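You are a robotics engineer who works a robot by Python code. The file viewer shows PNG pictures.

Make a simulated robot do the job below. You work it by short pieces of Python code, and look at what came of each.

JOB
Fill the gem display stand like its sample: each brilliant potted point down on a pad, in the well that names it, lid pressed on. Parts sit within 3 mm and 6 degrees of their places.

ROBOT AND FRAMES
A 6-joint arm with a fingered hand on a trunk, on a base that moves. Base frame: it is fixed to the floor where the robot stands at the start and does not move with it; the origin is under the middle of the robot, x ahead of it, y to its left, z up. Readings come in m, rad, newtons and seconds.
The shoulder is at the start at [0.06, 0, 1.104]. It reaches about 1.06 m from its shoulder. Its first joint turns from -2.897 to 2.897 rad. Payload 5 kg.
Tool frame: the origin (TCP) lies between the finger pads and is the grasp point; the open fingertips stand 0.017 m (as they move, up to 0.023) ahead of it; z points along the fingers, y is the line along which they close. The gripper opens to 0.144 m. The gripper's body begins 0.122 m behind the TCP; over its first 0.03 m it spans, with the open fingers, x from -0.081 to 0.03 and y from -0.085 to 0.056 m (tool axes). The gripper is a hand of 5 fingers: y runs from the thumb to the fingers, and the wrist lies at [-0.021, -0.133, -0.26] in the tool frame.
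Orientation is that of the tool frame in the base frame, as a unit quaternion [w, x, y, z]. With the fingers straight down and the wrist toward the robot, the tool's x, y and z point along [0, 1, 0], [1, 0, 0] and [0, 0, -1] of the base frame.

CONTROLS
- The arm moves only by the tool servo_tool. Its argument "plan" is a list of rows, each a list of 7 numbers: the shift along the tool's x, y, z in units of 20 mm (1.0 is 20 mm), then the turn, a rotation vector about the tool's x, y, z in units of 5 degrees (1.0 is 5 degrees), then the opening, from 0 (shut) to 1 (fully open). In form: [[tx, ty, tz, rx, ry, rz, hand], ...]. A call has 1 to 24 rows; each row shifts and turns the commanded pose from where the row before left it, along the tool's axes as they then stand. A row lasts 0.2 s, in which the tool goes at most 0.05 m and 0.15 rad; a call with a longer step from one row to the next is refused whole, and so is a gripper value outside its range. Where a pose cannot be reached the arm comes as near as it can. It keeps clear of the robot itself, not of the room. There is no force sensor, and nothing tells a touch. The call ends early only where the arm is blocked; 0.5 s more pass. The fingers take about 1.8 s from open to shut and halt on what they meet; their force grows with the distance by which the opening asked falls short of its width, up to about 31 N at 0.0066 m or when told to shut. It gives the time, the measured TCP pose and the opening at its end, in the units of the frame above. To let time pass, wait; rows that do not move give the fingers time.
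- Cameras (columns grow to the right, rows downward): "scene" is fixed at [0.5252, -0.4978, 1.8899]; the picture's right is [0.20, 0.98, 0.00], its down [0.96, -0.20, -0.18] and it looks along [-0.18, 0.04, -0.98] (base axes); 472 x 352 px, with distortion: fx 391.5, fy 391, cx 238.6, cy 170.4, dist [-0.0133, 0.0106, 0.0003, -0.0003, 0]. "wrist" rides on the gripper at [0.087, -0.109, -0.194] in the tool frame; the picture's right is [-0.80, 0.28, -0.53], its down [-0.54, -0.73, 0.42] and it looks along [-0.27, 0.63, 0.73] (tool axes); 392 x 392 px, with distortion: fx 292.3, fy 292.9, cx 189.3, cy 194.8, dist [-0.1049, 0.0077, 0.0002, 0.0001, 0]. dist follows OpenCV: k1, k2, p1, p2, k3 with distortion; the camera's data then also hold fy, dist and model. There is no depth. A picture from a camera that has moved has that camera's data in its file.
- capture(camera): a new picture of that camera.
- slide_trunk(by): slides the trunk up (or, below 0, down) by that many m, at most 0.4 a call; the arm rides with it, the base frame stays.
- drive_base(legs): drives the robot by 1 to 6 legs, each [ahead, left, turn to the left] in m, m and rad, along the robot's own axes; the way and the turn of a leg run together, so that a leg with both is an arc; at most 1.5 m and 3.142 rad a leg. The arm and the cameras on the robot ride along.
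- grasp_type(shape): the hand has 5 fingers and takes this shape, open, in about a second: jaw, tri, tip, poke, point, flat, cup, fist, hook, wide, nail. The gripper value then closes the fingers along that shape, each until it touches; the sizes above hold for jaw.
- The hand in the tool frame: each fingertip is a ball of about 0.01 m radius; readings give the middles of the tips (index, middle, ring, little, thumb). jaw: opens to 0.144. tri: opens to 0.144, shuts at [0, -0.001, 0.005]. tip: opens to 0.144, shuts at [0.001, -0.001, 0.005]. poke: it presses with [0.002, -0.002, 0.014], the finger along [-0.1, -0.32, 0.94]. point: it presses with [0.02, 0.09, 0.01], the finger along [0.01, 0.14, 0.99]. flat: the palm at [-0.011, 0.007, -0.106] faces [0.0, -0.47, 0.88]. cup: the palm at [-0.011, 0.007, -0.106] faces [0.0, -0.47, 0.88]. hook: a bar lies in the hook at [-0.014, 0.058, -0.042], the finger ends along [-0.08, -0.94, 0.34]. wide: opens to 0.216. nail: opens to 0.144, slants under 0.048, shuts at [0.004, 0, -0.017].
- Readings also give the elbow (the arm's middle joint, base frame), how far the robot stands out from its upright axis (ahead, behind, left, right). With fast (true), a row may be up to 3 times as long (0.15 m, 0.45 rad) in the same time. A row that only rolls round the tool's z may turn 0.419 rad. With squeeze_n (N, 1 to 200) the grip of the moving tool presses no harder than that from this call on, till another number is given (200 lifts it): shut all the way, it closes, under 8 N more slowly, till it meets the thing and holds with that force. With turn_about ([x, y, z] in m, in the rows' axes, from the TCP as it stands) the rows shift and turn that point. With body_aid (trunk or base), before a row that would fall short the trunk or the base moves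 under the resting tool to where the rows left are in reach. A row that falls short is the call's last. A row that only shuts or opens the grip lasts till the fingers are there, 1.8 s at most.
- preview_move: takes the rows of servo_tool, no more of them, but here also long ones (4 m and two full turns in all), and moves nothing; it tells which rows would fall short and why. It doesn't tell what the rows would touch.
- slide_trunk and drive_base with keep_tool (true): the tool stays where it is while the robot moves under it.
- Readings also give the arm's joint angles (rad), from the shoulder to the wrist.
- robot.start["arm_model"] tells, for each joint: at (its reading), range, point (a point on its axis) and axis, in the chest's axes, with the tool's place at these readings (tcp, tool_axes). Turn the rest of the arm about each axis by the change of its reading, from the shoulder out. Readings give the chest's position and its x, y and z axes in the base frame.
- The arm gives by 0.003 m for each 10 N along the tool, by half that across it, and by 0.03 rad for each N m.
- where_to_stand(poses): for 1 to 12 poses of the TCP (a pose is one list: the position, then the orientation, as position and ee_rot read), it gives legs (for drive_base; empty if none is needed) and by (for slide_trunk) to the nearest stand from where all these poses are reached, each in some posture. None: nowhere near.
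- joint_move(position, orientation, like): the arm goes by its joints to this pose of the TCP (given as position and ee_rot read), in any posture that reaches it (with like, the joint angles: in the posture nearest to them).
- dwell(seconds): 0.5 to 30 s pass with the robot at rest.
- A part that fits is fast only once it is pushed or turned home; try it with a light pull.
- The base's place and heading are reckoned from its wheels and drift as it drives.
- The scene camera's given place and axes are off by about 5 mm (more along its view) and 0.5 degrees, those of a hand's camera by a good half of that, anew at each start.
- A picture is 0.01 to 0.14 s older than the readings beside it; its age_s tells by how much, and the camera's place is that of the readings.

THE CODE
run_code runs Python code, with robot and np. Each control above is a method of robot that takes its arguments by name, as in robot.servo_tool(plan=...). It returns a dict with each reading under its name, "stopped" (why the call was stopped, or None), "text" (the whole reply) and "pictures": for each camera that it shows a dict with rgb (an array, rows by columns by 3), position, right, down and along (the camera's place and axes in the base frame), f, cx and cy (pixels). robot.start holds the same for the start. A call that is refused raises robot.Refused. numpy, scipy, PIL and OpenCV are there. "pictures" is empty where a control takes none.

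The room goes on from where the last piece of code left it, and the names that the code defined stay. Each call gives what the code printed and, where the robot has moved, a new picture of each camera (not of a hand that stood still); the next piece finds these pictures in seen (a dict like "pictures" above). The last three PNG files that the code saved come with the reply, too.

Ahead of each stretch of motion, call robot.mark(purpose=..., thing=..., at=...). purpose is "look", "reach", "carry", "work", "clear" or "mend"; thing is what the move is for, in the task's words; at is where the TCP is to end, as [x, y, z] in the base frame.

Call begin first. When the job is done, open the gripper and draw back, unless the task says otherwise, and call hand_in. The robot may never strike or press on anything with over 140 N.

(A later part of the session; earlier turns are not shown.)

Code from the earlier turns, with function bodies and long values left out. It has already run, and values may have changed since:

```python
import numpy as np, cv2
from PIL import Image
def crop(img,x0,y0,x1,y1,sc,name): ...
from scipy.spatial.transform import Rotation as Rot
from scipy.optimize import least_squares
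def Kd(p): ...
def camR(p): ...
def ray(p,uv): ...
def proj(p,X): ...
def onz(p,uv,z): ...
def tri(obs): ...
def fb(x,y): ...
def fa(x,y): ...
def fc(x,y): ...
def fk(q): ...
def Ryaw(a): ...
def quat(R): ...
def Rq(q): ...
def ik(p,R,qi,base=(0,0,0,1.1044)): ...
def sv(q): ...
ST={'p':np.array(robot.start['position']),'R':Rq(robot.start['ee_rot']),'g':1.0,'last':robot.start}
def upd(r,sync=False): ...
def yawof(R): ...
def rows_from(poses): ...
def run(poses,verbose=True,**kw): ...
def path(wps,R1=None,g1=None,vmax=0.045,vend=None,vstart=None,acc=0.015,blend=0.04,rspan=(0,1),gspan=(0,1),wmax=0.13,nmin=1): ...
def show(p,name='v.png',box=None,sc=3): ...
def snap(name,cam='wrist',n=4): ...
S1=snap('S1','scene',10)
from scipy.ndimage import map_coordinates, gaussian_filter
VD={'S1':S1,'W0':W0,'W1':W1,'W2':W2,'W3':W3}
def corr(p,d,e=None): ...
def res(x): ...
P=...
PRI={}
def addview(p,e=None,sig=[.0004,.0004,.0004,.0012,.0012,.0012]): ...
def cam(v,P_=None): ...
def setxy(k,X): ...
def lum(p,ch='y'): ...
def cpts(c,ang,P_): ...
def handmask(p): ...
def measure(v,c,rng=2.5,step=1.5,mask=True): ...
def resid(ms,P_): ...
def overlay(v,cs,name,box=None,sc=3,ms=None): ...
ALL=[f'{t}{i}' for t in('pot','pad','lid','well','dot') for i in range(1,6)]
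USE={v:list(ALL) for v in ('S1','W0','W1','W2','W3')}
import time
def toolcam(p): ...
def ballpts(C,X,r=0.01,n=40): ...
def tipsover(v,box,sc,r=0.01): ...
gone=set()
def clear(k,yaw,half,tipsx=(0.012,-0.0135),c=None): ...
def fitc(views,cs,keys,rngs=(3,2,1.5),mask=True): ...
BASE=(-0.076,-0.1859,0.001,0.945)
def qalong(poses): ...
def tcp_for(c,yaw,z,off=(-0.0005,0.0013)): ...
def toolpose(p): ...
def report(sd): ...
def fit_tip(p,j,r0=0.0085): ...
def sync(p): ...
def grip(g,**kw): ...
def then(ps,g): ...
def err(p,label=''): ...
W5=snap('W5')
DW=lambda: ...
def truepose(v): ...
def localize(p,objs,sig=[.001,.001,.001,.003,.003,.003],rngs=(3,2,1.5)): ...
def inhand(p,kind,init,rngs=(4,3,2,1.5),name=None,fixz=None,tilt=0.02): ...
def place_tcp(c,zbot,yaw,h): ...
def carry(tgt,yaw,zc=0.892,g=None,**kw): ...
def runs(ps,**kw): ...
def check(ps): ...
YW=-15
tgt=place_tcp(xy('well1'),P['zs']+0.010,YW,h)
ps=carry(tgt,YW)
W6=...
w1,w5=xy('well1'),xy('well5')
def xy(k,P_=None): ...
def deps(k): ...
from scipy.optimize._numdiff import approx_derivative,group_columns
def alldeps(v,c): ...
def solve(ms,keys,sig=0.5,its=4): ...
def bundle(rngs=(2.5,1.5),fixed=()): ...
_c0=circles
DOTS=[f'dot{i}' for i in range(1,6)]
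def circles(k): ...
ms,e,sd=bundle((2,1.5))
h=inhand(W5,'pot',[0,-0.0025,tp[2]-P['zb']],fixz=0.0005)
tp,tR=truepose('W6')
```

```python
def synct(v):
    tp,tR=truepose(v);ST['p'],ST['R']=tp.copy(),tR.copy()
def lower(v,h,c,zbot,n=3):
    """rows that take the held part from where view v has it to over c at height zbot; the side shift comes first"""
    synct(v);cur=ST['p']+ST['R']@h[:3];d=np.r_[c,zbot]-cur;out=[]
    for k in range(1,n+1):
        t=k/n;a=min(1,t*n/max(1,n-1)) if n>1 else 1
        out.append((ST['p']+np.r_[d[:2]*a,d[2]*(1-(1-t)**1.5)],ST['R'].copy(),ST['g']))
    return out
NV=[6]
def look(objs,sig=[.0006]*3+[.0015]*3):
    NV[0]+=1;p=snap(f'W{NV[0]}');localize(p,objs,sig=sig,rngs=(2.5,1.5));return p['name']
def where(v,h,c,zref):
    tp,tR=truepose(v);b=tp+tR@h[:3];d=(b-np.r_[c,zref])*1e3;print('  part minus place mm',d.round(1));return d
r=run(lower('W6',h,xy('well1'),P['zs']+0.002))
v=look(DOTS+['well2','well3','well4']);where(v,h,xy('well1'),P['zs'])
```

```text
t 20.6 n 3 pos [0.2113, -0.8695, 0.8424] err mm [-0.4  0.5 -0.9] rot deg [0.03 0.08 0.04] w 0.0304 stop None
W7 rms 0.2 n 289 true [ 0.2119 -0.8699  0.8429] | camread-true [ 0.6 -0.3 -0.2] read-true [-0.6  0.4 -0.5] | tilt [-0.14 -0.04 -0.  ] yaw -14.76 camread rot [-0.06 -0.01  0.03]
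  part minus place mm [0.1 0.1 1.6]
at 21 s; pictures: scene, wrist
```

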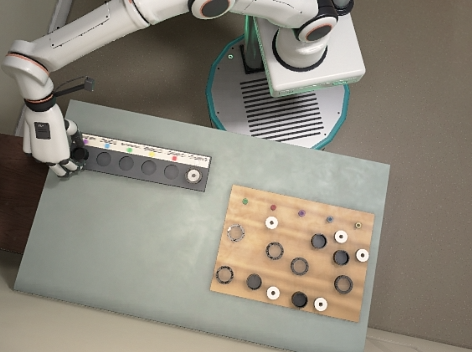

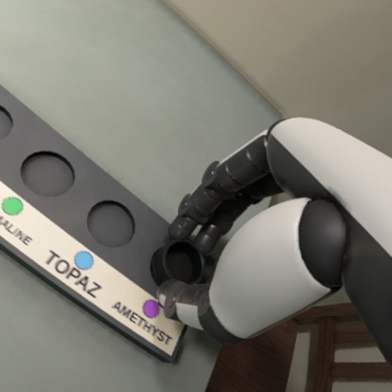

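```python
r=run(lower(v,h,xy('well1'),P['zs']-0.0055,2));print(r['fingertips'])
v=look(DOTS+['well2','well3','well4']);where(v,h,xy('well1'),P['zs'])
def side(vs,name,box=(125,195,255,325),sc=5,gam=0.65):
    x0,y0,x1,y1=box
    Image.fromarray(np.hstack([np.array(Image.fromarray((255*(VD[v]['rgbf'][y0:y1,x0:x1]/255)**gam).astype(np.uint8)).resize(((x1-x0)*sc,(y1-y0)*sc),Image.BICUBIC)) for v in vs])).save(name)
side(['W7',v],'a.png')
```

```text
t 21.3 n 2 pos [0.2105, -0.8695, 0.838] err mm [-1.3  0.5  2.2] rot deg [-0.18  0.08  0.05] w 0.0309 stop None
[[0.0133, 0.023, 0.0062], [-0.0122, 0.024, 0.0051], [-0.0363, -0.0062, -0.0931], [-0.0524, -0.0084, -0.0992], [0.0013, -0.0294, 0.0039]]
W8 rms 0.21 n 286 true [ 0.2115 -0.8702  0.8387] | camread-true [0.2 0.4 0.3] read-true [-1.   0.7 -0.7] | tilt [-0.19  0.01 -0.  ] yaw -14.74 camread rot [-0.03  0.    0.07]
  part minus place mm [-0.3 -0.2 -2.6]
at 21 s; pictures: scene, wrist, a.png
```

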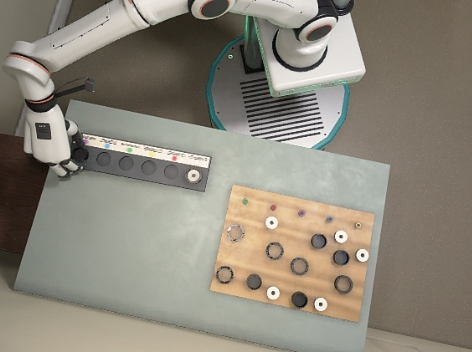

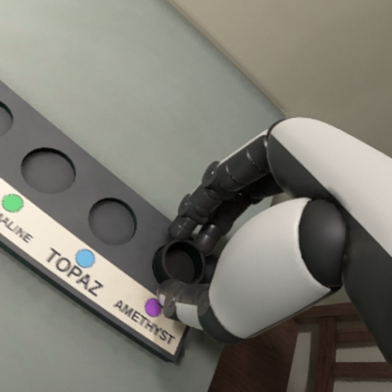

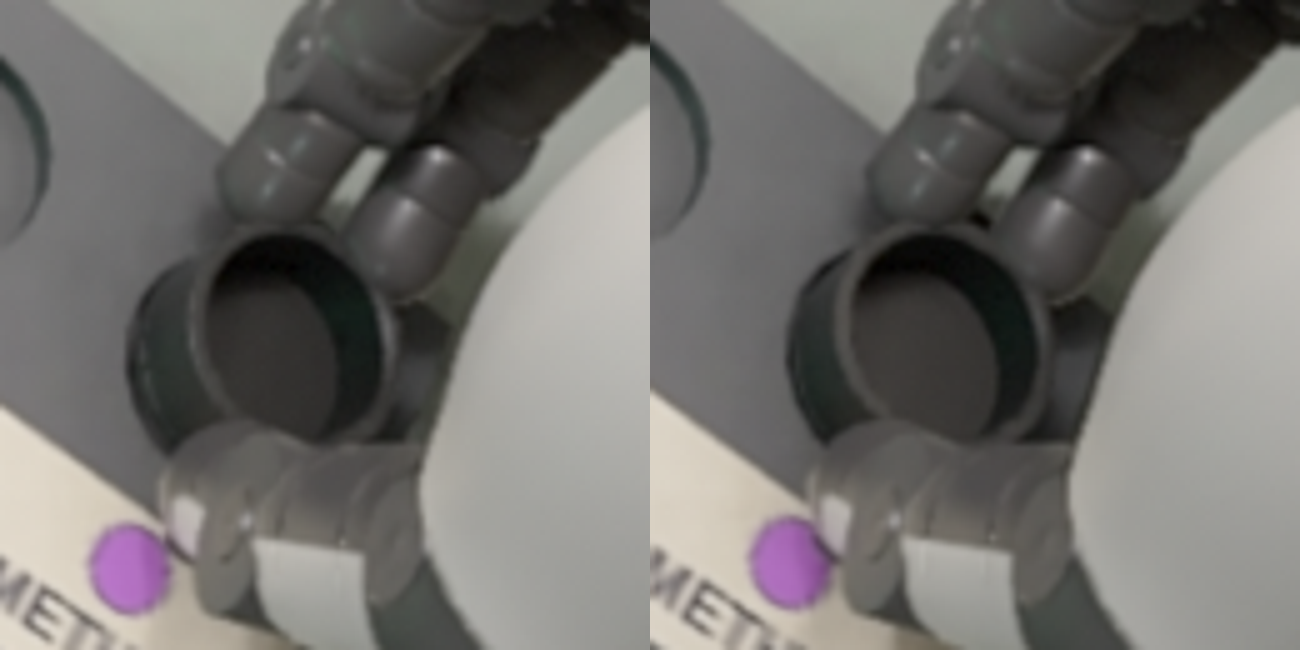

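```python
robot.mark(purpose='clear',thing='pot in the AMETHYST well',at=list(ST['p']+[0,0,0.045]))
r=run(grip(0.40));print(r['fingertips'])
v=look(DOTS+['well2','well3','well4']);where(v,h,xy('well1'),P['zs'])
side(['W8',v],'a.png')
setxy('pot1',xy('well1'));P['rimZ']=0.015
m=fitc([v],[('pot1','potRi',('zs','rimZ'),'all',1,'y',3)],['rimZ'],(4,3,2,1.5),mask=False)
overlay(v,[('pot1','potRi',('zs','rimZ')),('pot1','potR',('zs','rimZ')),('well1','wellR',('zs',))],'b.png',(125,195,255,325),8,m)
```

```text
t 23.0 n 1 pos [0.2106, -0.8714, 0.8355] err mm [-1.2 -1.4 -0.3] rot deg [-0.02  0.06  0.05] w 0.0585 stop None
[[0.0131, 0.0397, 0.0049], [-0.0126, 0.039, 0.0052], [-0.0341, -0.0103, -0.0789], [-0.0521, -0.0107, -0.0892], [0.0001, -0.04, 0.0042]]
W9 rms 0.22 n 279 true [ 0.2112 -0.8704  0.837 ] | camread-true [-0.4  0.3 -0.6] read-true [-0.6 -1.  -1.5] | tilt [-0.23 -0.08 -0.  ] yaw -14.78 camread rot [ 0.01  0.05 -0.01]
  part minus place mm [-0.5 -0.5 -4.4]
0.85 {'rimZ': (17.17, 0.2)}
at 23 s; pictures: scene, wrist, a.png, b.png
```

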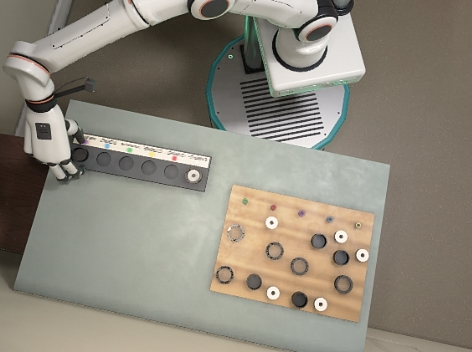

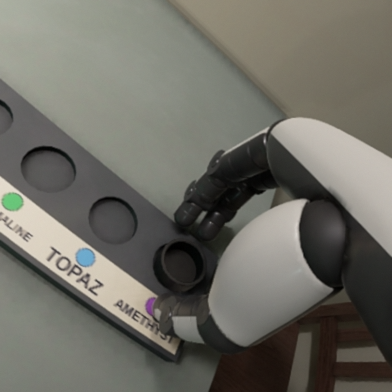

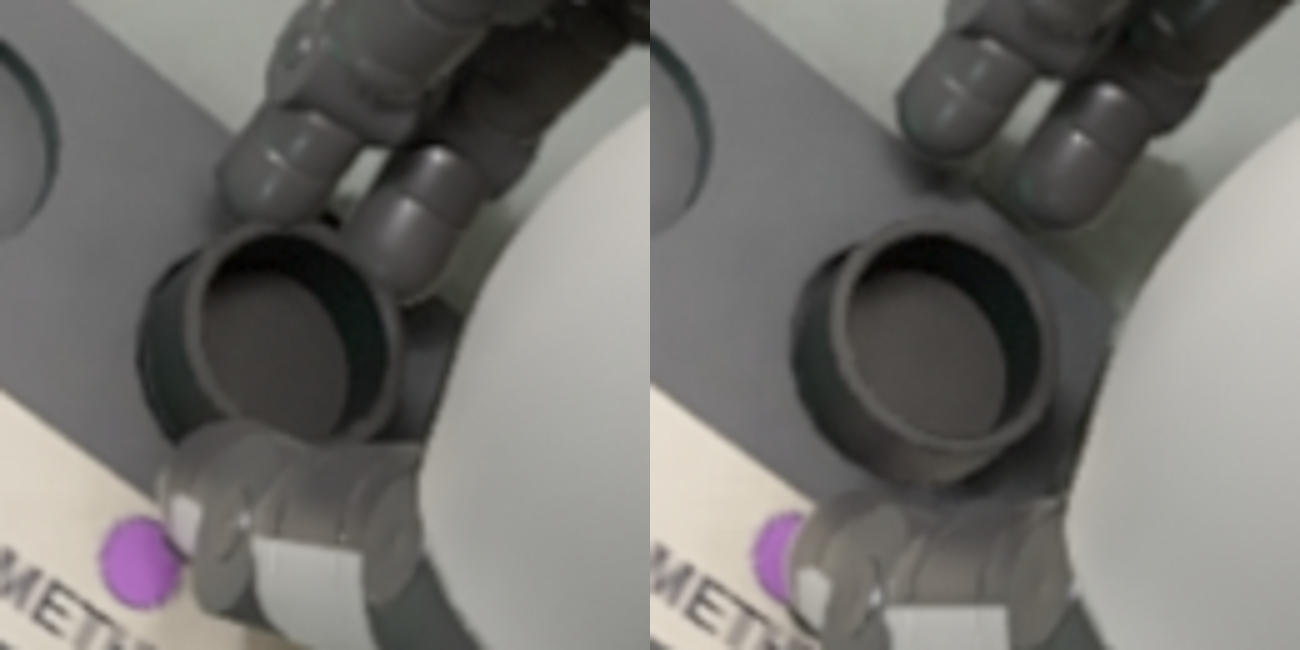

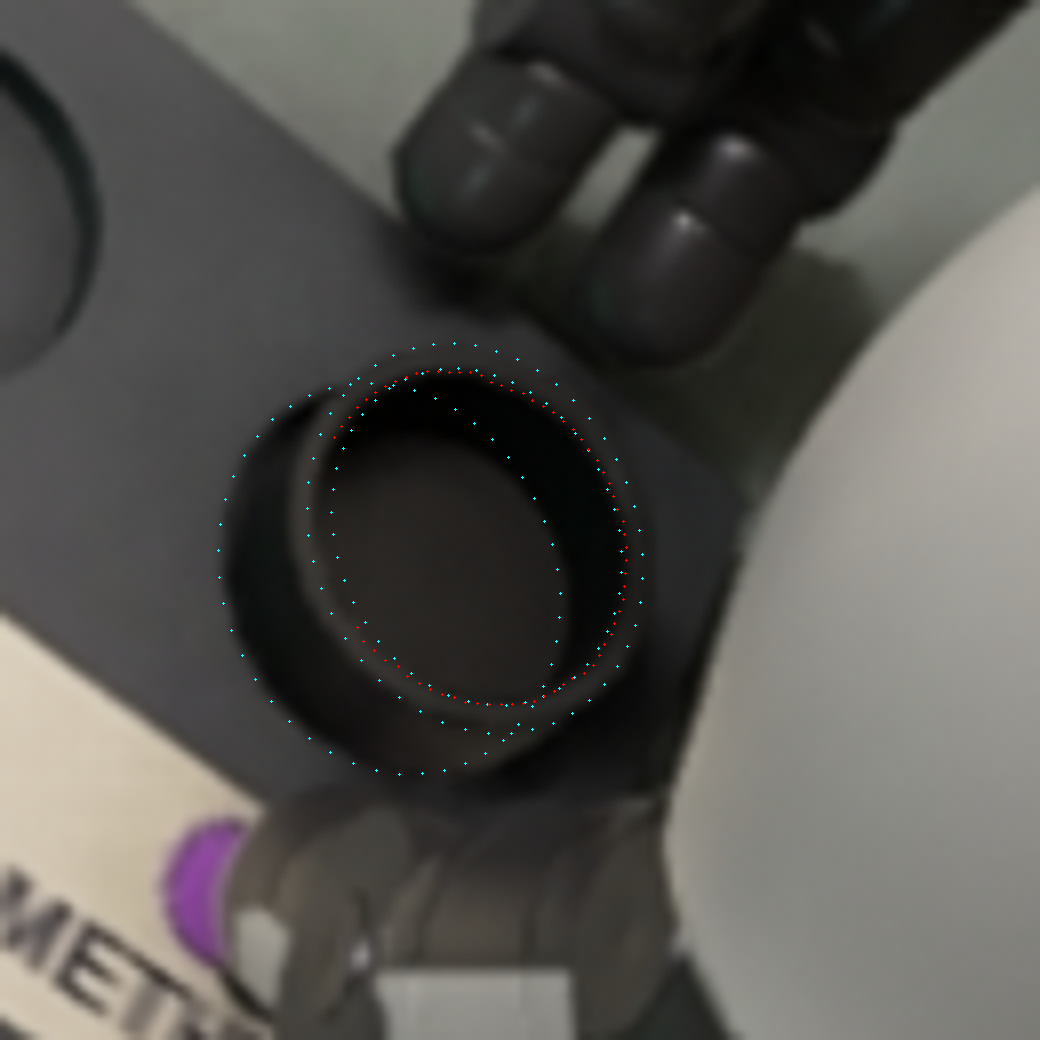

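```python
P['potF']=0.004
m=fitc(['W4','W5'],[(k,'potRi',('zb','potH'),'far',1,'y',4) for k in('pot2','pot3')],['potRi'],(1.5,1.5))
m=fitc(['W3','W4','W5'],[(k,'potRi',('zb','potF'),'far',-1,'y',2) for k in('pot2','pot3')],['potF'],(3,2,1.5))
def fitpart(v,cs,init,rngs=(4,3,2,1.5),name=None,sig=(.003,.003,.003,.15,.15),box=None,thumb=True,gmin=2.5,verbose=True):
    """world pose (bottom centre, two tilts) of a round part; cs = (radius, height, part, polarity)"""
    p=VD[v];C=cam(v);L=lum(p);tp,tR=truepose(v)
    def pts(x,r,h,ang): return x[:3]+np.c_[r*np.cos(ang),r*np.sin(ang),np.full(len(ang),h)]@Rot.from_rotvec([x[3],x[4],0]).as_matrix().T
    x=np.r_[init,0,0][:5].astype(float);x0=x.copy()
    tips=[proj(C,tp+tR@p['tips'][j]) for j in(0,1,4) if p['tips'][j][2]>-0.03]
    for rng in rngs:
        M=[]
        for r_,h_,part,pol,*outer in cs:
            ang=np.linspace(0,2*np.pi,max(24,int(r_*5000)),endpoint=False);uv=proj(C,pts(x,r_,h_,ang));tg=proj(C,pts(x,r_,h_,ang+1e-3))-uv
            nr=np.c_[tg[:,1],-tg[:,0]];nr/=np.linalg.norm(nr,axis=1)[:,None];nr*=np.sign(((uv-uv.mean(0))*nr).sum(1))[:,None]
            vd=x[:2]-C['position'][:2];vd/=np.linalg.norm(vd);fac=np.cos(ang)*vd[0]+np.sin(ang)*vd[1]
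            ok={'far':fac>0.25,'near':fac<-0.25,'all':fac>-2}[part]
            th=tips[-1]
            if thumb: ok&=~((uv[:,1]>th[1]-18)&(uv[:,0]>th[0]-18)&(uv[:,1]<th[1]+18))
            if outer:
                for t in tips[:-1]: ok&=np.linalg.norm(uv-t,axis=1)>13.5
            ts=np.arange(-rng-.5,rng+.51,0.1);sp=uv[:,None,:]+ts[None,:,None]*nr[:,None,:]
            I=map_coordinates(L,[sp[...,1],sp[...,0]],order=3);G=(I[:,10:]-I[:,:-10])*pol;tm=ts[5:-5];j=G.argmax(1)
            ok&=(j>0)&(j<len(tm)-1)&(G.max(1)>gmin)
            M.append((r_,h_,ang[ok],(uv+tm[j][:,None]*nr)[ok],nr[ok],pol))
        def f(x): return np.r_[np.concatenate([((proj(C,pts(x,r_,h_,a))-u)*n).sum(1)+P['biaswrist']*pol for r_,h_,a,u,n,pol in M if len(a)])/0.5,(x-x0)/sig]
        so=least_squares(f,x,loss='soft_l1',x_scale=[.001,.001,.001,.03,.03]);x=so.x
    sd=np.sqrt(np.diag(np.linalg.inv(so.jac.T@so.jac)))
    if verbose: print(v,'part',x[:3].round(4),'tilt',np.degrees(x[3:]).round(1),'sd',(sd[:3]*1e3).round(1),np.degrees(sd[3:]).round(1),'rms',round(np.median(np.abs(so.fun))*.74,2),'n',len(so.fun),'| in tool',(tR.T@(x[:3]-tp)*1e3).round(1))
    if name:
        c=proj(C,x[:3]+[0,0,.01]).astype(int);W_=90;x0_,y0_=np.clip(c-W_//2,0,392-W_);sc=8
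        I=np.array(Image.fromarray((255*(p['rgbf'][y0_:y0_+W_,x0_:x0_+W_]/255)**0.65).astype(np.uint8)).resize((W_*sc,W_*sc),Image.BICUBIC))
        T=lambda uv:np.round(((uv-[x0_,y0_]+.5)*sc-.5)).astype(int)
        for r_,h_,a,u,n,pol in M:
            for q in T(proj(C,pts(x,r_,h_,np.linspace(0,2*np.pi,50)))): cv2.circle(I,(int(q[0]),int(q[1])),1,(0,255,255),-1)
            for q in T(u): cv2.circle(I,(int(q[0]),int(q[1])),1,(255,0,0),-1)
        PANEL.append(I);Image.fromarray(np.hstack(PANEL[-3:])).save(name)
    return x
PANEL=[]
POTIN=lambda:[(P['potRi'],P['potH'],'all',1),(P['potRi'],P['potF'],'far',-1),(P['potR'],P['potH'],'near',-1)]
for vv in('W5','W6','W7','W8','W9'):
    tp,tR=truepose(vv);b=tp+tR@h[:3]
    if vv=='W9': b=np.r_[xy('well1'),P['zs']-0.003]
    xx=fitpart(vv,POTIN(),b,name='a.png',sig=(.002,.002,.0007,.15,.15));print('   rel well',((xx[:3]-np.r_[xy('well1'),P['zs']])*1e3).round(1))
```

```text
0.37 {'potRi': (17.08, 0.14)}
0.21 {'potF': (3.49, 0.08)}
W5 part [ 0.5169 -0.3401  0.81  ] tilt [-0.6  0.4] sd [0.5 0.3 0.7] [0.5 0.4] rms 0.24 n 105 | in tool [-0.  -2.5 22.6]
   rel well [307.8 529.   -9.2]
W6 part [ 0.2111 -0.8682  0.8311] tilt [-2.   0.8] sd [0.3 0.4 0.6] [0.4 0.6] rms 0.22 n 102 | in tool [-0.1 -2.  22.3]
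   rel well [ 1.9  1.  11.9]
W7 part [ 0.2099 -0.8696  0.8207] tilt [-1.8  0.8] sd [0.3 0.4 0.6] [0.4 0.6] rms 0.22 n 101 | in tool [-0.2 -2.  22.2]
   rel well [ 0.7 -0.4  1.6]
W8 part [ 0.2091 -0.8716  0.8166] tilt [-7.1  3. ] sd [0.3 0.4 0.6] [0.4 0.5] rms 0.31 n 115 | in tool [-2.  -1.9 22.2]
   rel well [-0.  -2.5 -2.5]
W9 part [ 0.208  -0.8722  0.8165] tilt [-10.1   3.8] sd [0.3 0.4 0.6] [0.4 0.4] rms 0.54 n 165 | in tool [-2.4 -2.8 20.4]
   rel well [-1.2 -3.  -2.6]
at 23 s; pictures: none, as the robot has not moved
```

```python
UA=lambda:np.array([np.cos(P['sta']),np.sin(P['sta']),0]);NA=lambda:np.array([np.sin(P['sta']),-np.cos(P['sta']),0])
synct('W9');p0=ST['p'].copy();R0=ST['R'].copy()
robot.mark(purpose='mend',thing='pot leaning on the rim of the AMETHYST well',at=list(p0+UA()*0.003))
r=run([(p0,R0,0.0),(p0+UA()*0.0017+[0,0,0.0004],R0,0.0),(p0+UA()*0.003+[0,0,0.0004],R0,0.0)],squeeze_n=6);print(r['fingertips'])
v=look(DOTS+['well2','well3','well4'])
xx=fitpart(v,POTIN(),np.r_[xy('well1'),P['zs']-0.003,-0.15,0.05],name='a.png',sig=(.002,.002,.0007,.15,.15));print('   rel well',((xx[:3]-np.r_[xy('well1'),P['zs']])*1e3).round(1))
```

```text
t 25.3 n 3 pos [0.2117, -0.8662, 0.8371] err mm [-0.7  1.5 -0.3] rot deg [-0.09  0.13  0.07] w 0.0335 stop None
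[[0.0131, 0.0263, 0.0049], [-0.012, 0.0252, 0.0051], [-0.0347, -0.0087, -0.0899], [-0.0509, -0.0096, -0.098], [0.0, -0.028, 0.0037]]
W10 rms 0.2 n 298 true [ 0.2122 -0.8675  0.8368] | camread-true [ 1.6  0.7 -1.4] read-true [-0.5  1.3  0.3] | tilt [-0.23 -0.04 -0.  ] yaw -14.76 camread rot [ 0.03 -0.04  0.03]
W10 part [ 0.2105 -0.8701  0.8162] tilt [-10.7   4.9] sd [0.3 0.4 0.6] [0.4 0.5] rms 0.38 n 122 | in tool [-2.9 -1.  20.7]
   rel well [ 1.3 -0.9 -3. ]
at 25 s; pictures: scene, wrist
```

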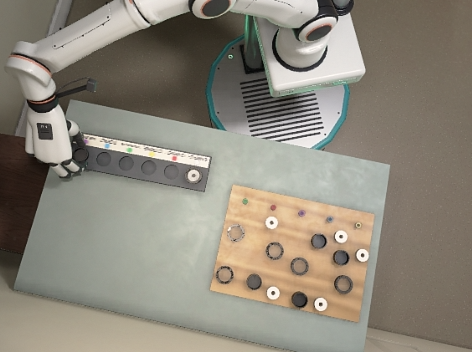

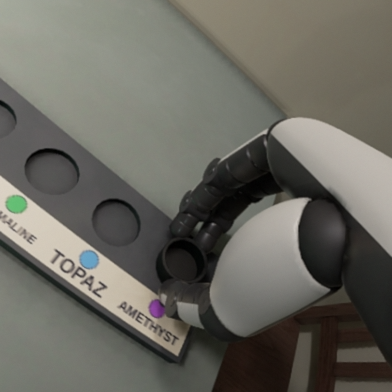

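```python
r=run(grip(0.40));print(r['fingertips'])
v=look(DOTS+['well2','well3','well4'])
xx=fitpart(v,POTIN(),np.r_[xy('well1'),P['zs']-0.005,0,0],name='a.png',sig=(.002,.002,.002,.15,.15));print('   rel well',((xx[:3]-np.r_[xy('well1'),P['zs']])*1e3).round(1))
def standshift():
    p=snap('Sx','scene',6);a=lum(S1)[135:195,110:215].astype(np.float32);b=lum(p)[135:195,110:215].astype(np.float32)
    W=np.eye(2,3,dtype=np.float32);mk=np.zeros(a.shape,np.uint8);mk[:,25:]=1
    cc,W=cv2.findTransformECC(a,b,W,cv2.MOTION_EUCLIDEAN,(3,100,1e-6),mk,1);print('stand shift px',(W@[70,30,1]-[70,30]).round(2),'turn deg',np.degrees(W[1,0]).round(3),round(cc,3))
standshift();side(['W10',v],'b.png')
```

```text
t 26.8 n 1 pos [0.2121, -0.8661, 0.8369] err mm [-0.3  1.6 -0.5] rot deg [0.07 0.1  0.07] w 0.0583 stop None
[[0.0132, 0.0374, 0.0061], [-0.0113, 0.0385, 0.005], [-0.035, -0.01, -0.08], [-0.0517, -0.0113, -0.0898], [0.0, -0.0407, 0.0043]]
W11 rms 0.2 n 291 true [ 0.2125 -0.8673  0.8367] | camread-true [ 1.6  0.7 -1.5] read-true [-0.4  1.2  0.2] | tilt [-0.15 -0.1  -0.  ] yaw -14.74 camread rot [ 0.02 -0.04  0.04]
W11 part [ 0.2097 -0.8683  0.8138] tilt [ 0.3 -0.4] sd [0.3 0.5 0.7] [0.3 0.4] rms 0.36 n 146 | in tool [-1.7 -2.5 22.9]
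   rel well [ 0.6  0.9 -5.3]
stand shift px [-0.02  0.01] turn deg 0.023 0.999
at 27 s; pictures: scene, wrist, b.png
```

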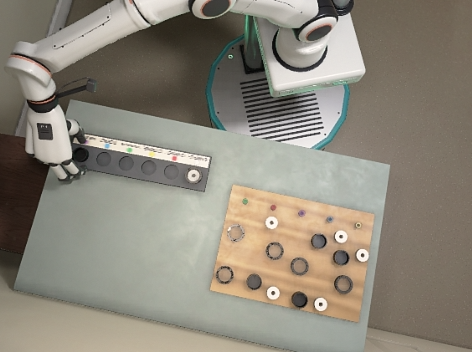

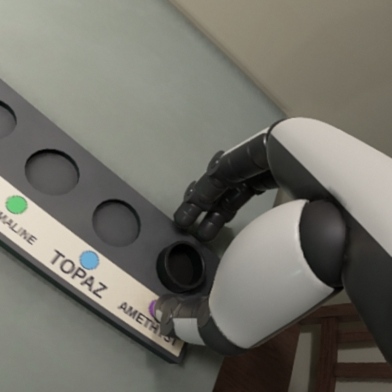

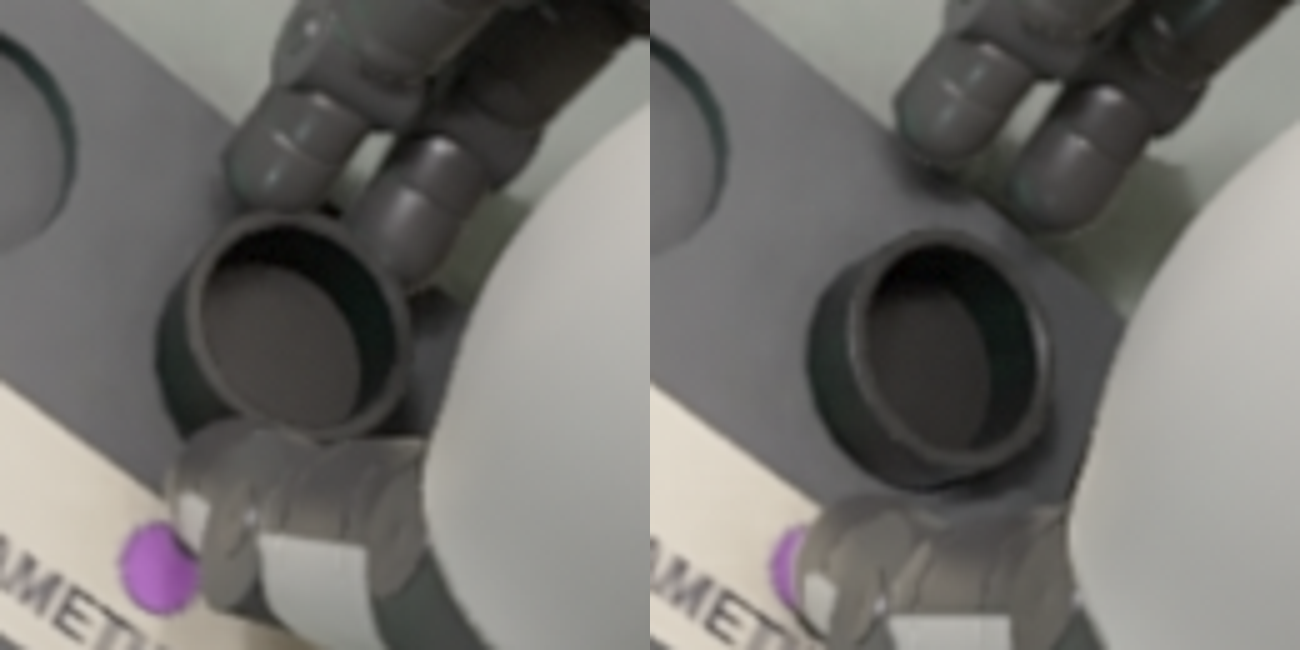

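```python
setxy('pot1',xx[:2]);P['wellD']=-0.0057
def q6at(c,yaw,z=0.835):
    q=np.array([0.45,0.1,0,1.98,0.46,0.7,-1.22]);p,R,_=fk(q);p=p+[BASE[0],BASE[1],BASE[3]];y0=yawof(R)
    for t in np.linspace(0.2,1,5): q,e=ik((1-t)*p+t*np.r_[c,z],Ryaw(y0*(1-t)+yaw*t),q,BASE)
    return q
for i in range(2,6):
    k=f'pot{i}';print(k,[(y,round(clear(k,y,0.039)[0]*1e3),float(q6at(xy(k),y)[5].round(2))) for y in range(-70,50,10)])
gone.add('pot2');k='pot3';print(k,[(y,round(clear(k,y,0.039)[0]*1e3)) for y in range(-70,60,5)]);gone.discard('pot2')
```

```text
pot2 [(-70, 1, 1.15), (-60, 7, 0.99), (-50, 9, 0.83), (-40, 7, 0.67), (-30, 7, 0.53), (-20, 10, 0.43), (-10, 15, 0.4), (0, 9, 0.45), (10, 5, 0.56), (20, 2, 0.7), (30, 2, 0.86), (40, 5, 1.01)]
pot3 [(-70, 1, 1.27), (-60, 7, 1.1), (-50, 3, 0.94), (-40, -1, 0.78), (-30, -5, 0.63), (-20, -9, 0.51), (-10, -10, 0.44), (0, -7, 0.45), (10, -5, 0.54), (20, -4, 0.66), (30, 0, 0.81), (40, 2, 0.97)]
pot4 [(-70, 12, 1.02), (-60, 18, 0.86), (-50, 25, 0.71), (-40, 25, 0.6), (-30, 26, 0.54), (-20, 19, 0.55), (-10, 12, 0.62), (0, 5, 0.74), (10, -2, 0.88), (20, -8, 1.05), (30, -10, 1.22), (40, -9, 1.41)]
pot5 [(-70, 12, 1.23), (-60, 19, 1.06), (-50, 25, 0.89), (-40, 20, 0.75), (-30, 15, 0.65), (-20, 13, 0.59), (-10, 13, 0.6), (0, 14, 0.67), (10, 9, 0.79), (20, 2, 0.94), (30, -4, 1.1), (40, -9, 1.29)]
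pot3 [(-70, 1), (-65, 4), (-60, 7), (-55, 6), (-50, 3), (-45, 1), (-40, -1), (-35, -3), (-30, -5), (-25, -7), (-20, -9), (-15, -10), (-10, -10), (-5, -9), (0, -7), (5, -5), (10, -5), (15, -5), (20, -4), (25, -2), (30, 0), (35, 2), (40, 2), (45, -1), (50, -5), (55, -7)]
at 27 s; pictures: none, as the robot has not moved
```

```python
SIG=[.0008]*3+[.0012]*3
def look(objs,sig=SIG):
    NV[0]+=1;p=snap(f'W{NV[0]}');localize(p,objs,sig=sig,rngs=(3,2,1.5));return p['name']
def board(): return [k for k in ALL[:15] if k not in gone]
def reach(v,k,yaw,g,off,zh=0.050,zc=0.885,label=None,pre=(),c=None,**kw):
    synct(v);c=xy(k) if c is None else c;t=tcp_for(c,yaw,P['zb']+zh,off);ps=list(pre)+carry(t,yaw,zc,g,**kw)
    if not check(ps): return None
    robot.mark(purpose='reach',thing=label or k,at=list(t-[0,0,zh-0.02]))
    r=runs(ps);return look(board())
OFFPOT=(0.0,-0.0018)
v=reach(v,'pot2',-10,0.41,OFFPOT,label='second pot')
overlay(v,[c for k in board() for c in circles(k)],'a.png',(0,0,392,392),3)
tp,tR=truepose(v);print((tR.T@(np.r_[xy('pot2'),P['zb']]-tp)*1e3).round(1))
```

```text
19 every row is in reach | min q6 0.47 max dq [0.11 0.11 0.   0.16 0.11 0.09 0.19]
t 31.8 n 19 pos [0.5742, -0.2779, 0.8589] err mm [ 3.7 -1.9 -2.2] rot deg [ 0.09  0.07 -0.3 ] w 0.0591 stop None
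W12 rms 0.09 n 523 true [ 0.5734 -0.2771  0.859 ] | camread-true [-0.5 -0.2 -0.5] read-true [ 0.8 -0.8 -0.1] | tilt [ 0.23 -0.08  0.  ] yaw -10.34 camread rot [ 0.06 -0.03 -0.04]
[ 0.4 -4.9 48. ]
at 32 s; pictures: scene, wrist, a.png
```

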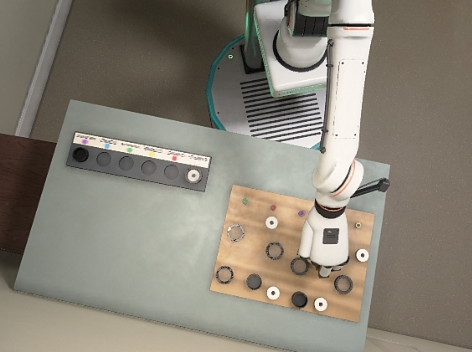

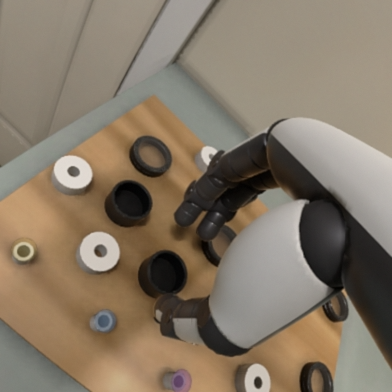

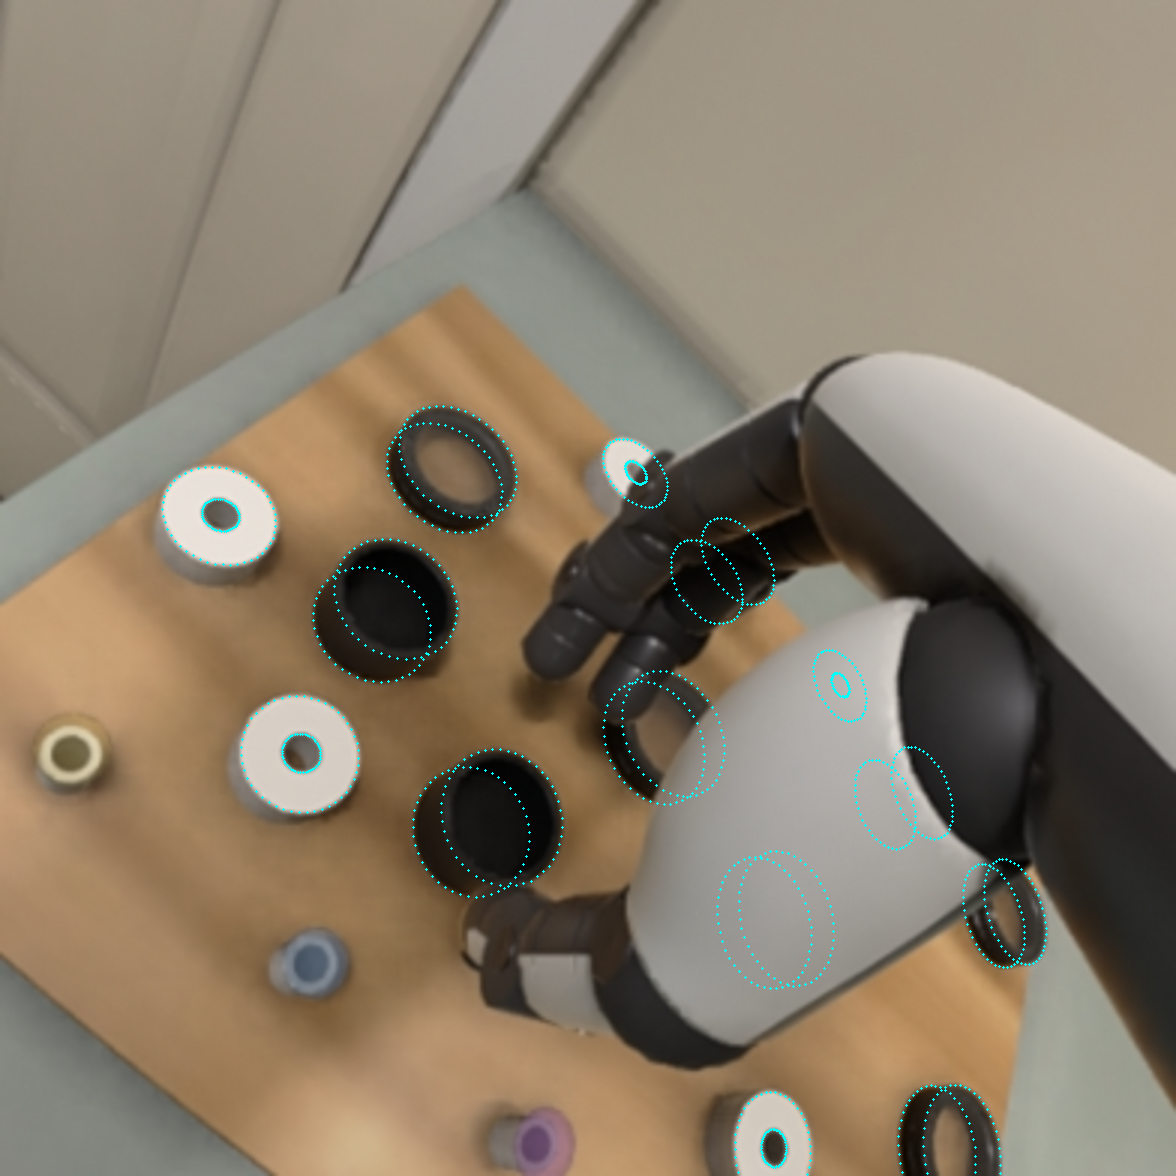

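```python
BV=['W12']
def descend(v,c,zt,off,n=3,yaw=None):
    synct(v);R1=ST['R'] if yaw is None else Ryaw(yaw)
    t=np.r_[c,zt]-R1@[off[0],off[1],0];d=t-ST['p'];out=[];rv=Rot.from_matrix(ST['R'].T@R1).as_rotvec()
    for k in range(1,n+1):
        s_=k/n;a=min(1,k/max(1,n-1));out.append((ST['p']+np.r_[d[:2]*a,d[2]*(1-(1-s_)**1.6)],ST['R']@Rot.from_rotvec(rv*a).as_matrix(),ST['g']))
    return out
def totool(v,xw):
    tp,tR=truepose(v);ax=tR.T@Rot.from_rotvec([xw[3],xw[4],0]).apply([0,0,1]);return np.r_[tR.T@(xw[:3]-tp),ax]
def toworld(v,hh):
    tp,tR=truepose(v);a=tR@hh[3:6];return np.r_[tp+tR@hh[:3],-a[1],a[0]]
POTOUT=lambda:POTIN()+[(P['potR'],0,'near',1,1),(P['potR'],P['potH'],'far',1,1)]
def pick_pot(v,k):
    ps=descend(v,xy(k),P['zb']+0.0215,OFFPOT);r=run(then(then(ps,ST['g']),0.0),squeeze_n=10);gone.add(k);print(r['fingertips'][:2],r['fingertips'][4])
    v=look(board());BV.append(v);tp,tR=truepose(v);b=tp+tR@[0,-0.0023,0];b[2]=P['zb']
    xw=fitpart(v,POTOUT(),b,name='a.png',sig=(.003,.003,.0003,.05,.05));return v,totool(v,xw)
def standobjs(): return DOTS+[f'well{i}' for i in range(1,6) if f'well{i}' not in filled]
filled={'well1'}
def to_well(v,hh,c,yaw,zbot,label,skip=(),zc=0.885,**kw):
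    synct(v);t=place_tcp(c,zbot,yaw,hh);ps=carry(t,yaw,zc,**kw)
    if not check(ps): return None
    robot.mark(purpose='carry',thing=label,at=list(t-[0,0,0.01]));r=runs(ps);print(r['fingertips'][:2],r['fingertips'][4])
    return look([k for k in standobjs() if k not in skip])
def relwell(xw,c,z=None):
    d=xw[:3]-np.r_[c,P['zs'] if z is None else z];a=np.array([xw[4],-xw[3],0])
    print('   rel place u,n,z mm',(np.array([d@UA(),d@NA(),d[2]])*1e3).round(1),'top leans to u,n deg',np.degrees([a@UA(),a@NA()]).round(1))
def potnow(v,hh,c,name='a.png'):
    x0=toworld(v,hh);xw=fitpart(v,POTIN(),x0,name=name,sig=(.001,.001,.0002,.08,.08),rngs=(3,2,1.5));relwell(xw,c);return xw
v,hh=pick_pot(v,'pot2')
v=to_well(v,hh,xy('well2'),-15,P['zs']+0.005,'pot to the TOPAZ well',skip=['well2'])
relwell(toworld(v,hh),xy('well2'));xw=potnow(v,hh,xy('well2'))
```

```text
t 34.6 n 5 pos [0.5702, -0.2763, 0.8331] err mm [-0.3 -0.3  0.5] rot deg [-0.14  0.16  0.04] w 0.0311 stop None
[[0.013, 0.0232, 0.0058], [-0.0118, 0.024, 0.0052]] [-0.0003, -0.0317, 0.0041]
W13 rms 0.21 n 490 true [ 0.5701 -0.276   0.8323] | camread-true [-0.2  0.8 -0.1] read-true [ 0.1 -0.3  0.8] | tilt [ 0.22 -0.06  0.  ] yaw -10.37 camread rot [ 0.   -0.02 -0.03]
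W13 part [ 0.5666 -0.2749  0.8108] tilt [-0.1 -0.2] sd [0.2 0.2 0.3] [0.3 0.4] rms 0.24 n 145 | in tool [ 0.3 -3.7 21.5]
18 every row is in reach | min q6 0.42 max dq [0.11 0.08 0.   0.12 0.12 0.07 0.2 ]
t 39.4 n 18 pos [0.2389, -0.8125, 0.8483] err mm [ 2.2 -1.6  2.7] rot deg [-0.23  0.11  0.46] w 0.0 stop None
[[0.012, 0.0047, 0.005], [-0.0119, 0.0056, 0.0047]] [-0.0005, -0.0079, 0.0039]
W14 rms 0.22 n 307 true [ 0.239  -0.8116  0.8481] | camread-true [0.2 0.2 0.5] read-true [-0.1 -0.9  0.2] | tilt [-0.15  0.03 -0.  ] yaw -14.64 camread rot [ 0.   -0.01 -0.07]
   rel place u,n,z mm [0.2 2.4 7.6] top leans to u,n deg [ 0.4 -0.3]
W14 part [ 0.2358 -0.8098  0.8267] tilt [-2.7 -3. ] sd [0.3 1.  0.2] [2.3 0.8] rms 0.46 n 30 | in tool [ 1.  -3.5 21.5]
   rel place u,n,z mm [0.9 2.4 7.5] top leans to u,n deg [ 1.4 -3.8]
at 39 s; pictures: scene, wrist
```

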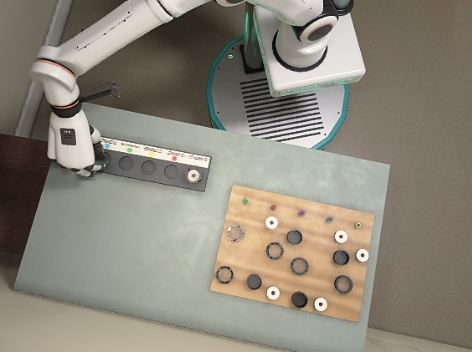

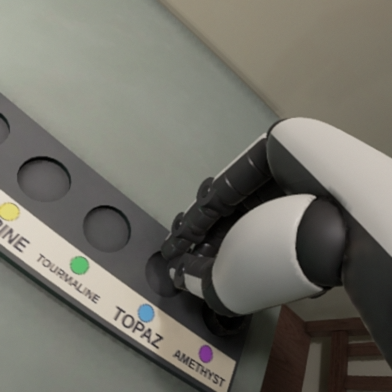

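```python
S2=snap('S2','scene',8);addview(S2)
a=np.array(Image.fromarray(S1['rgb'][175:330,200:385]).resize((740,620),Image.BICUBIC));b=np.array(Image.fromarray(S2['rgb'][175:330,200:385]).resize((740,620),Image.BICUBIC))
Image.fromarray(np.hstack([a,b])).save('b.png')
show(S2,'c.png',(260,205,330,275),14)
side(['W5','W13'],'a.png')
```

```text
at 39 s; pictures: b.png, c.png, a.png
```

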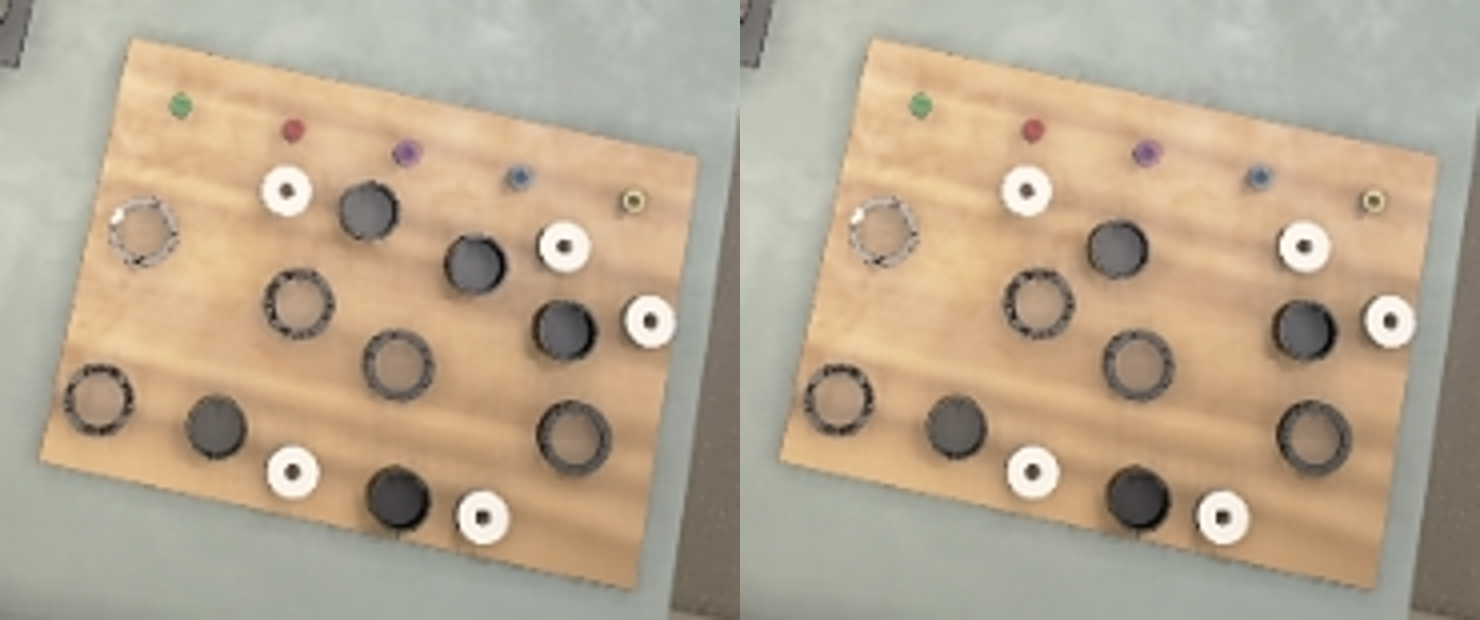

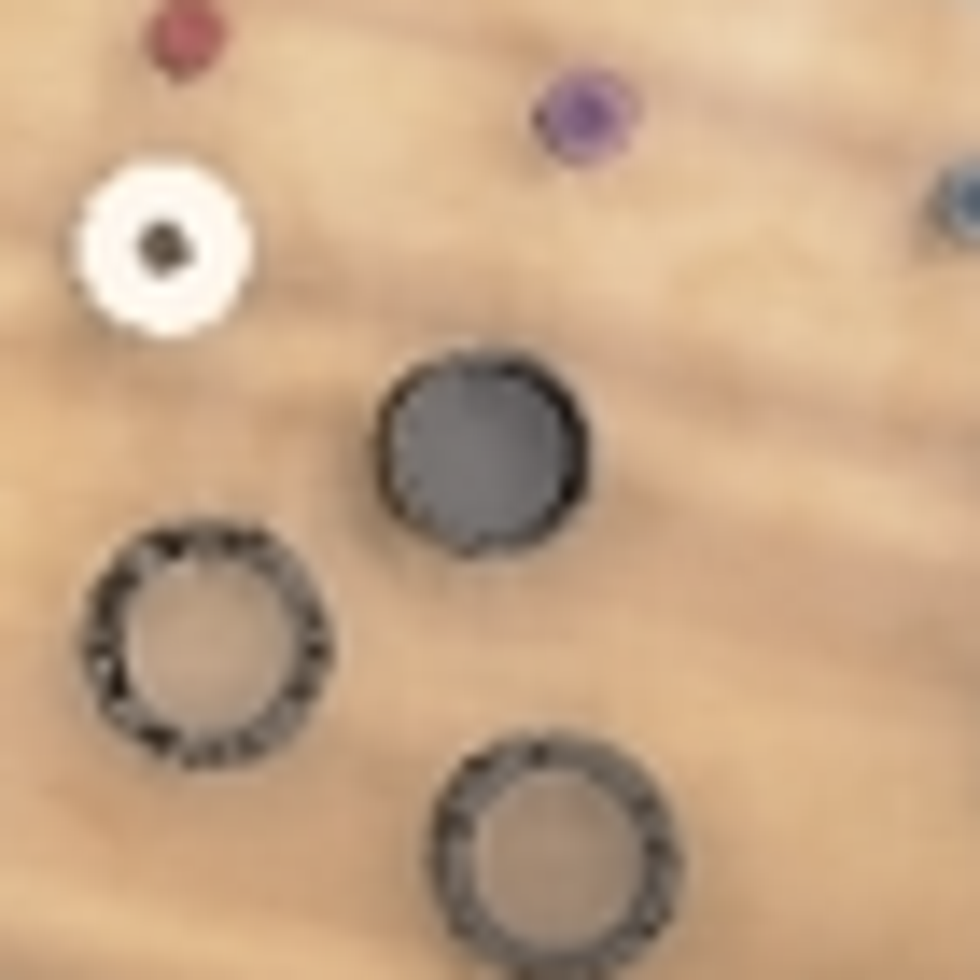

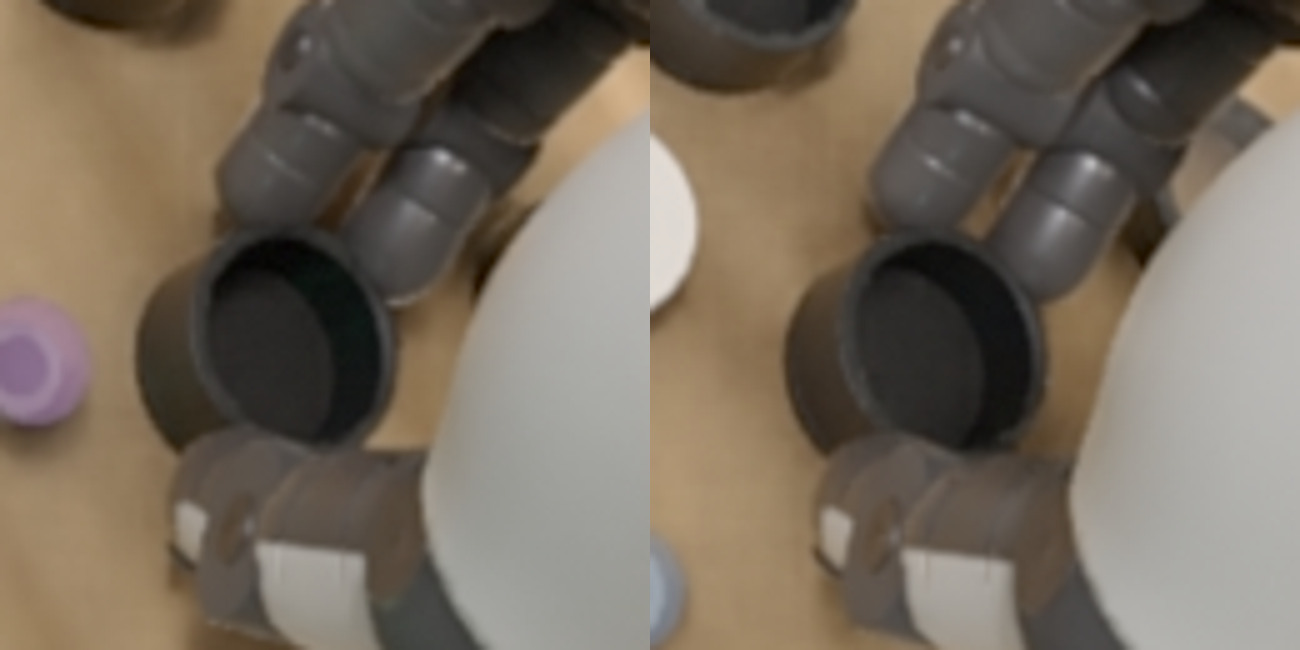

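```python
# add the fingertip evidence on the hand camera's offset, and the newer views
for i,mu in enumerate([-0.0018,-0.0018,0.0009]): PRI[f'dw{i}']=(mu,0.0012)
old2=xy('pot2').copy()
B0=[k for k in ALL[:15] if k!='pot1']
USE['W12']=B0;USE['W13']=[k for k in B0 if k!='pot2']
for vv in('W7','W9','W11'): USE[vv]=DOTS+['well2','well3','well4']
USE['W14']=DOTS+['well3','well4','well5']
for vv in USE:
    if vv[0]=='W' and vv!='W0':
        for i in range(6): PRI[f'e{vv}_{i}']=(0,SIG[i])
setxy('pot1',[0.5196,-0.3383])
t0=time.time();ms,e,sd=bundle((2.5,1.5));print(e,time.time()-t0);report(sd)
for vv in USE:
    if vv[0]=='W': print(vv,np.round([P[f'e{vv}_{i}']*1e3 for i in range(6)],1),end=' ')
setxy('pot6',onz(cam('S2'),[260+483/14,205+453/14],0.82))
m=fitc(['S2'],circles('pot6'),['pot6_x','pot6_y'],(2,1.5))
ALL[1]='pot6';gone|={'pot1','pot2'}
k='pot6';print(k,[(y,round(clear(k,y,0.039)[0]*1e3),float(q6at(xy(k),y)[5].round(2))) for y in range(-70,50,10)])
```

```text
0.16619321140821686 5.025771617889404
biasscene=-41.77(22.65) biaswrist=-230.04(24.80) dotR=6.18(0.03) dotn=-38.61(0.08) dotu=-0.00(0.05) ds0=5.74(2.86) ds1=1.55(4.56) ds2=8.21(1.59) ds3=-1.26(4.26) ds4=5.46(2.44) ds5=-6.87(1.06) dw0=-2.13(1.04) dw1=-2.03(1.02) dw2=0.59(1.10) dw3=-3.44(0.86) dw4=1.76(0.85) dw5=-1.31(0.82) holeR=5.40(0.04) lidH=11.18(0.14) lidR=23.28(0.06) padH=14.18(0.12) padR=16.19(0.04) pitch=64.08(0.09) potH=19.87(0.15) potR=19.90(0.06) sta=1186.45(1.08) wellR=20.83(0.05) wellRf=20.76(0.05) zb=809.40(1.27) zs=817.45(1.26)
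W0 [ 1.2  1.1 -0.   0.4 -0.5 -0.3] W1 [-0.2 -0.1  0.   0.3 -0.6 -0.4] W2 [-0.1 -0.2 -0.2 -0.6  1.  -0.1] W3 [ 0.5  0.4 -0.2  1.2  0.1 -0.9] W4 [-0.1 -0.4 -0.4 -0.9 -0.1  0.7] W5 [-0.7  0.2 -0.   0.1 -0.2 -0.3] W6 [ 0.6  0.4  0.1  0.4 -0.6  0.1] W12 [ 0.3  0.6  0.2 -1.2  0.4  0.5] W13 [ 0.1 -0.6 -0.2 -0.4  0.2  0.1] W7 [-0.2  0.4  0.   0.9 -0.2 -0.7] W9 [ 0.7 -0.1  0.3  0.2 -0.5  0.2] W11 [-1.1 -0.5  1.3 -0.   0.3 -0.3] W14 [ 0.1 -0.1 -0.8  0.1  0.1  0.9] 0.21 {'pot6_x': (546.21, 0.4), 'pot6_y': (-338.57, 0.37)}
pot6 [(-70, -7, 1.04), (-60, -9, 0.88), (-50, -11, 0.72), (-40, -10, 0.58), (-30, -6, 0.45), (-20, 0, 0.39), (-10, 4, 0.42), (0, 6, 0.51), (10, 3, 0.65), (20, 2, 0.8), (30, 4, 0.95), (40, 7, 1.11)]
at 39 s; pictures: none, as the robot has not moved
```

```python
OFFPOT=(-0.0004,-0.001)
synct('W14');t=tcp_for(xy('pot6'),0,P['zb']+0.05,OFFPOT);ps=carry(t,0,0.885,0.38,gspan=(0.2,0.6))
if check(ps):
    robot.mark(purpose='mend',thing='pot that slipped',at=list(t-[0,0,0.03]));r=runs(ps);v=look(board());print(r['fingertips'])
    m=fitc([v],circles('pot6'),['pot6_x','pot6_y'],(2,1.5))
    overlay(v,[c for k in board() for c in circles(k)],'a.png',(60,130,260,380),4)
    tp,tR=truepose(v);print((tR.T@(np.r_[xy('pot6'),P['zb']]-tp)*1e3).round(1))
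```

```text
16 every row is in reach | min q6 0.57 max dq [0.1  0.08 0.   0.12 0.04 0.07 0.11]
t 43.7 n 16 pos [0.5497, -0.3382, 0.8578] err mm [ 2.5 -0.  -1.6] rot deg [-0.16  0.16 -0.16] w 0.0534 stop None
W15 rms 0.11 n 578 true [ 0.5488 -0.3374  0.8577] | camread-true [-0.4  1.5 -0. ] read-true [ 0.9 -0.8  0.1] | tilt [-0.06  0.12  0.  ] yaw -0.17 camread rot [ 0.09  0.01 -0.09]
[[0.0121, 0.0375, 0.0071], [-0.0126, 0.0369, 0.0046], [-0.0352, -0.0119, -0.0784], [-0.0514, -0.0105, -0.0869], [-0.0005, -0.0387, 0.0036]]
0.12 {'pot6_x': (546.33, 0.1), 'pot6_y': (-337.6, 0.09)}
[-0.2 -2.3 48.3]
at 44 s; pictures: scene, wrist, a.png
```

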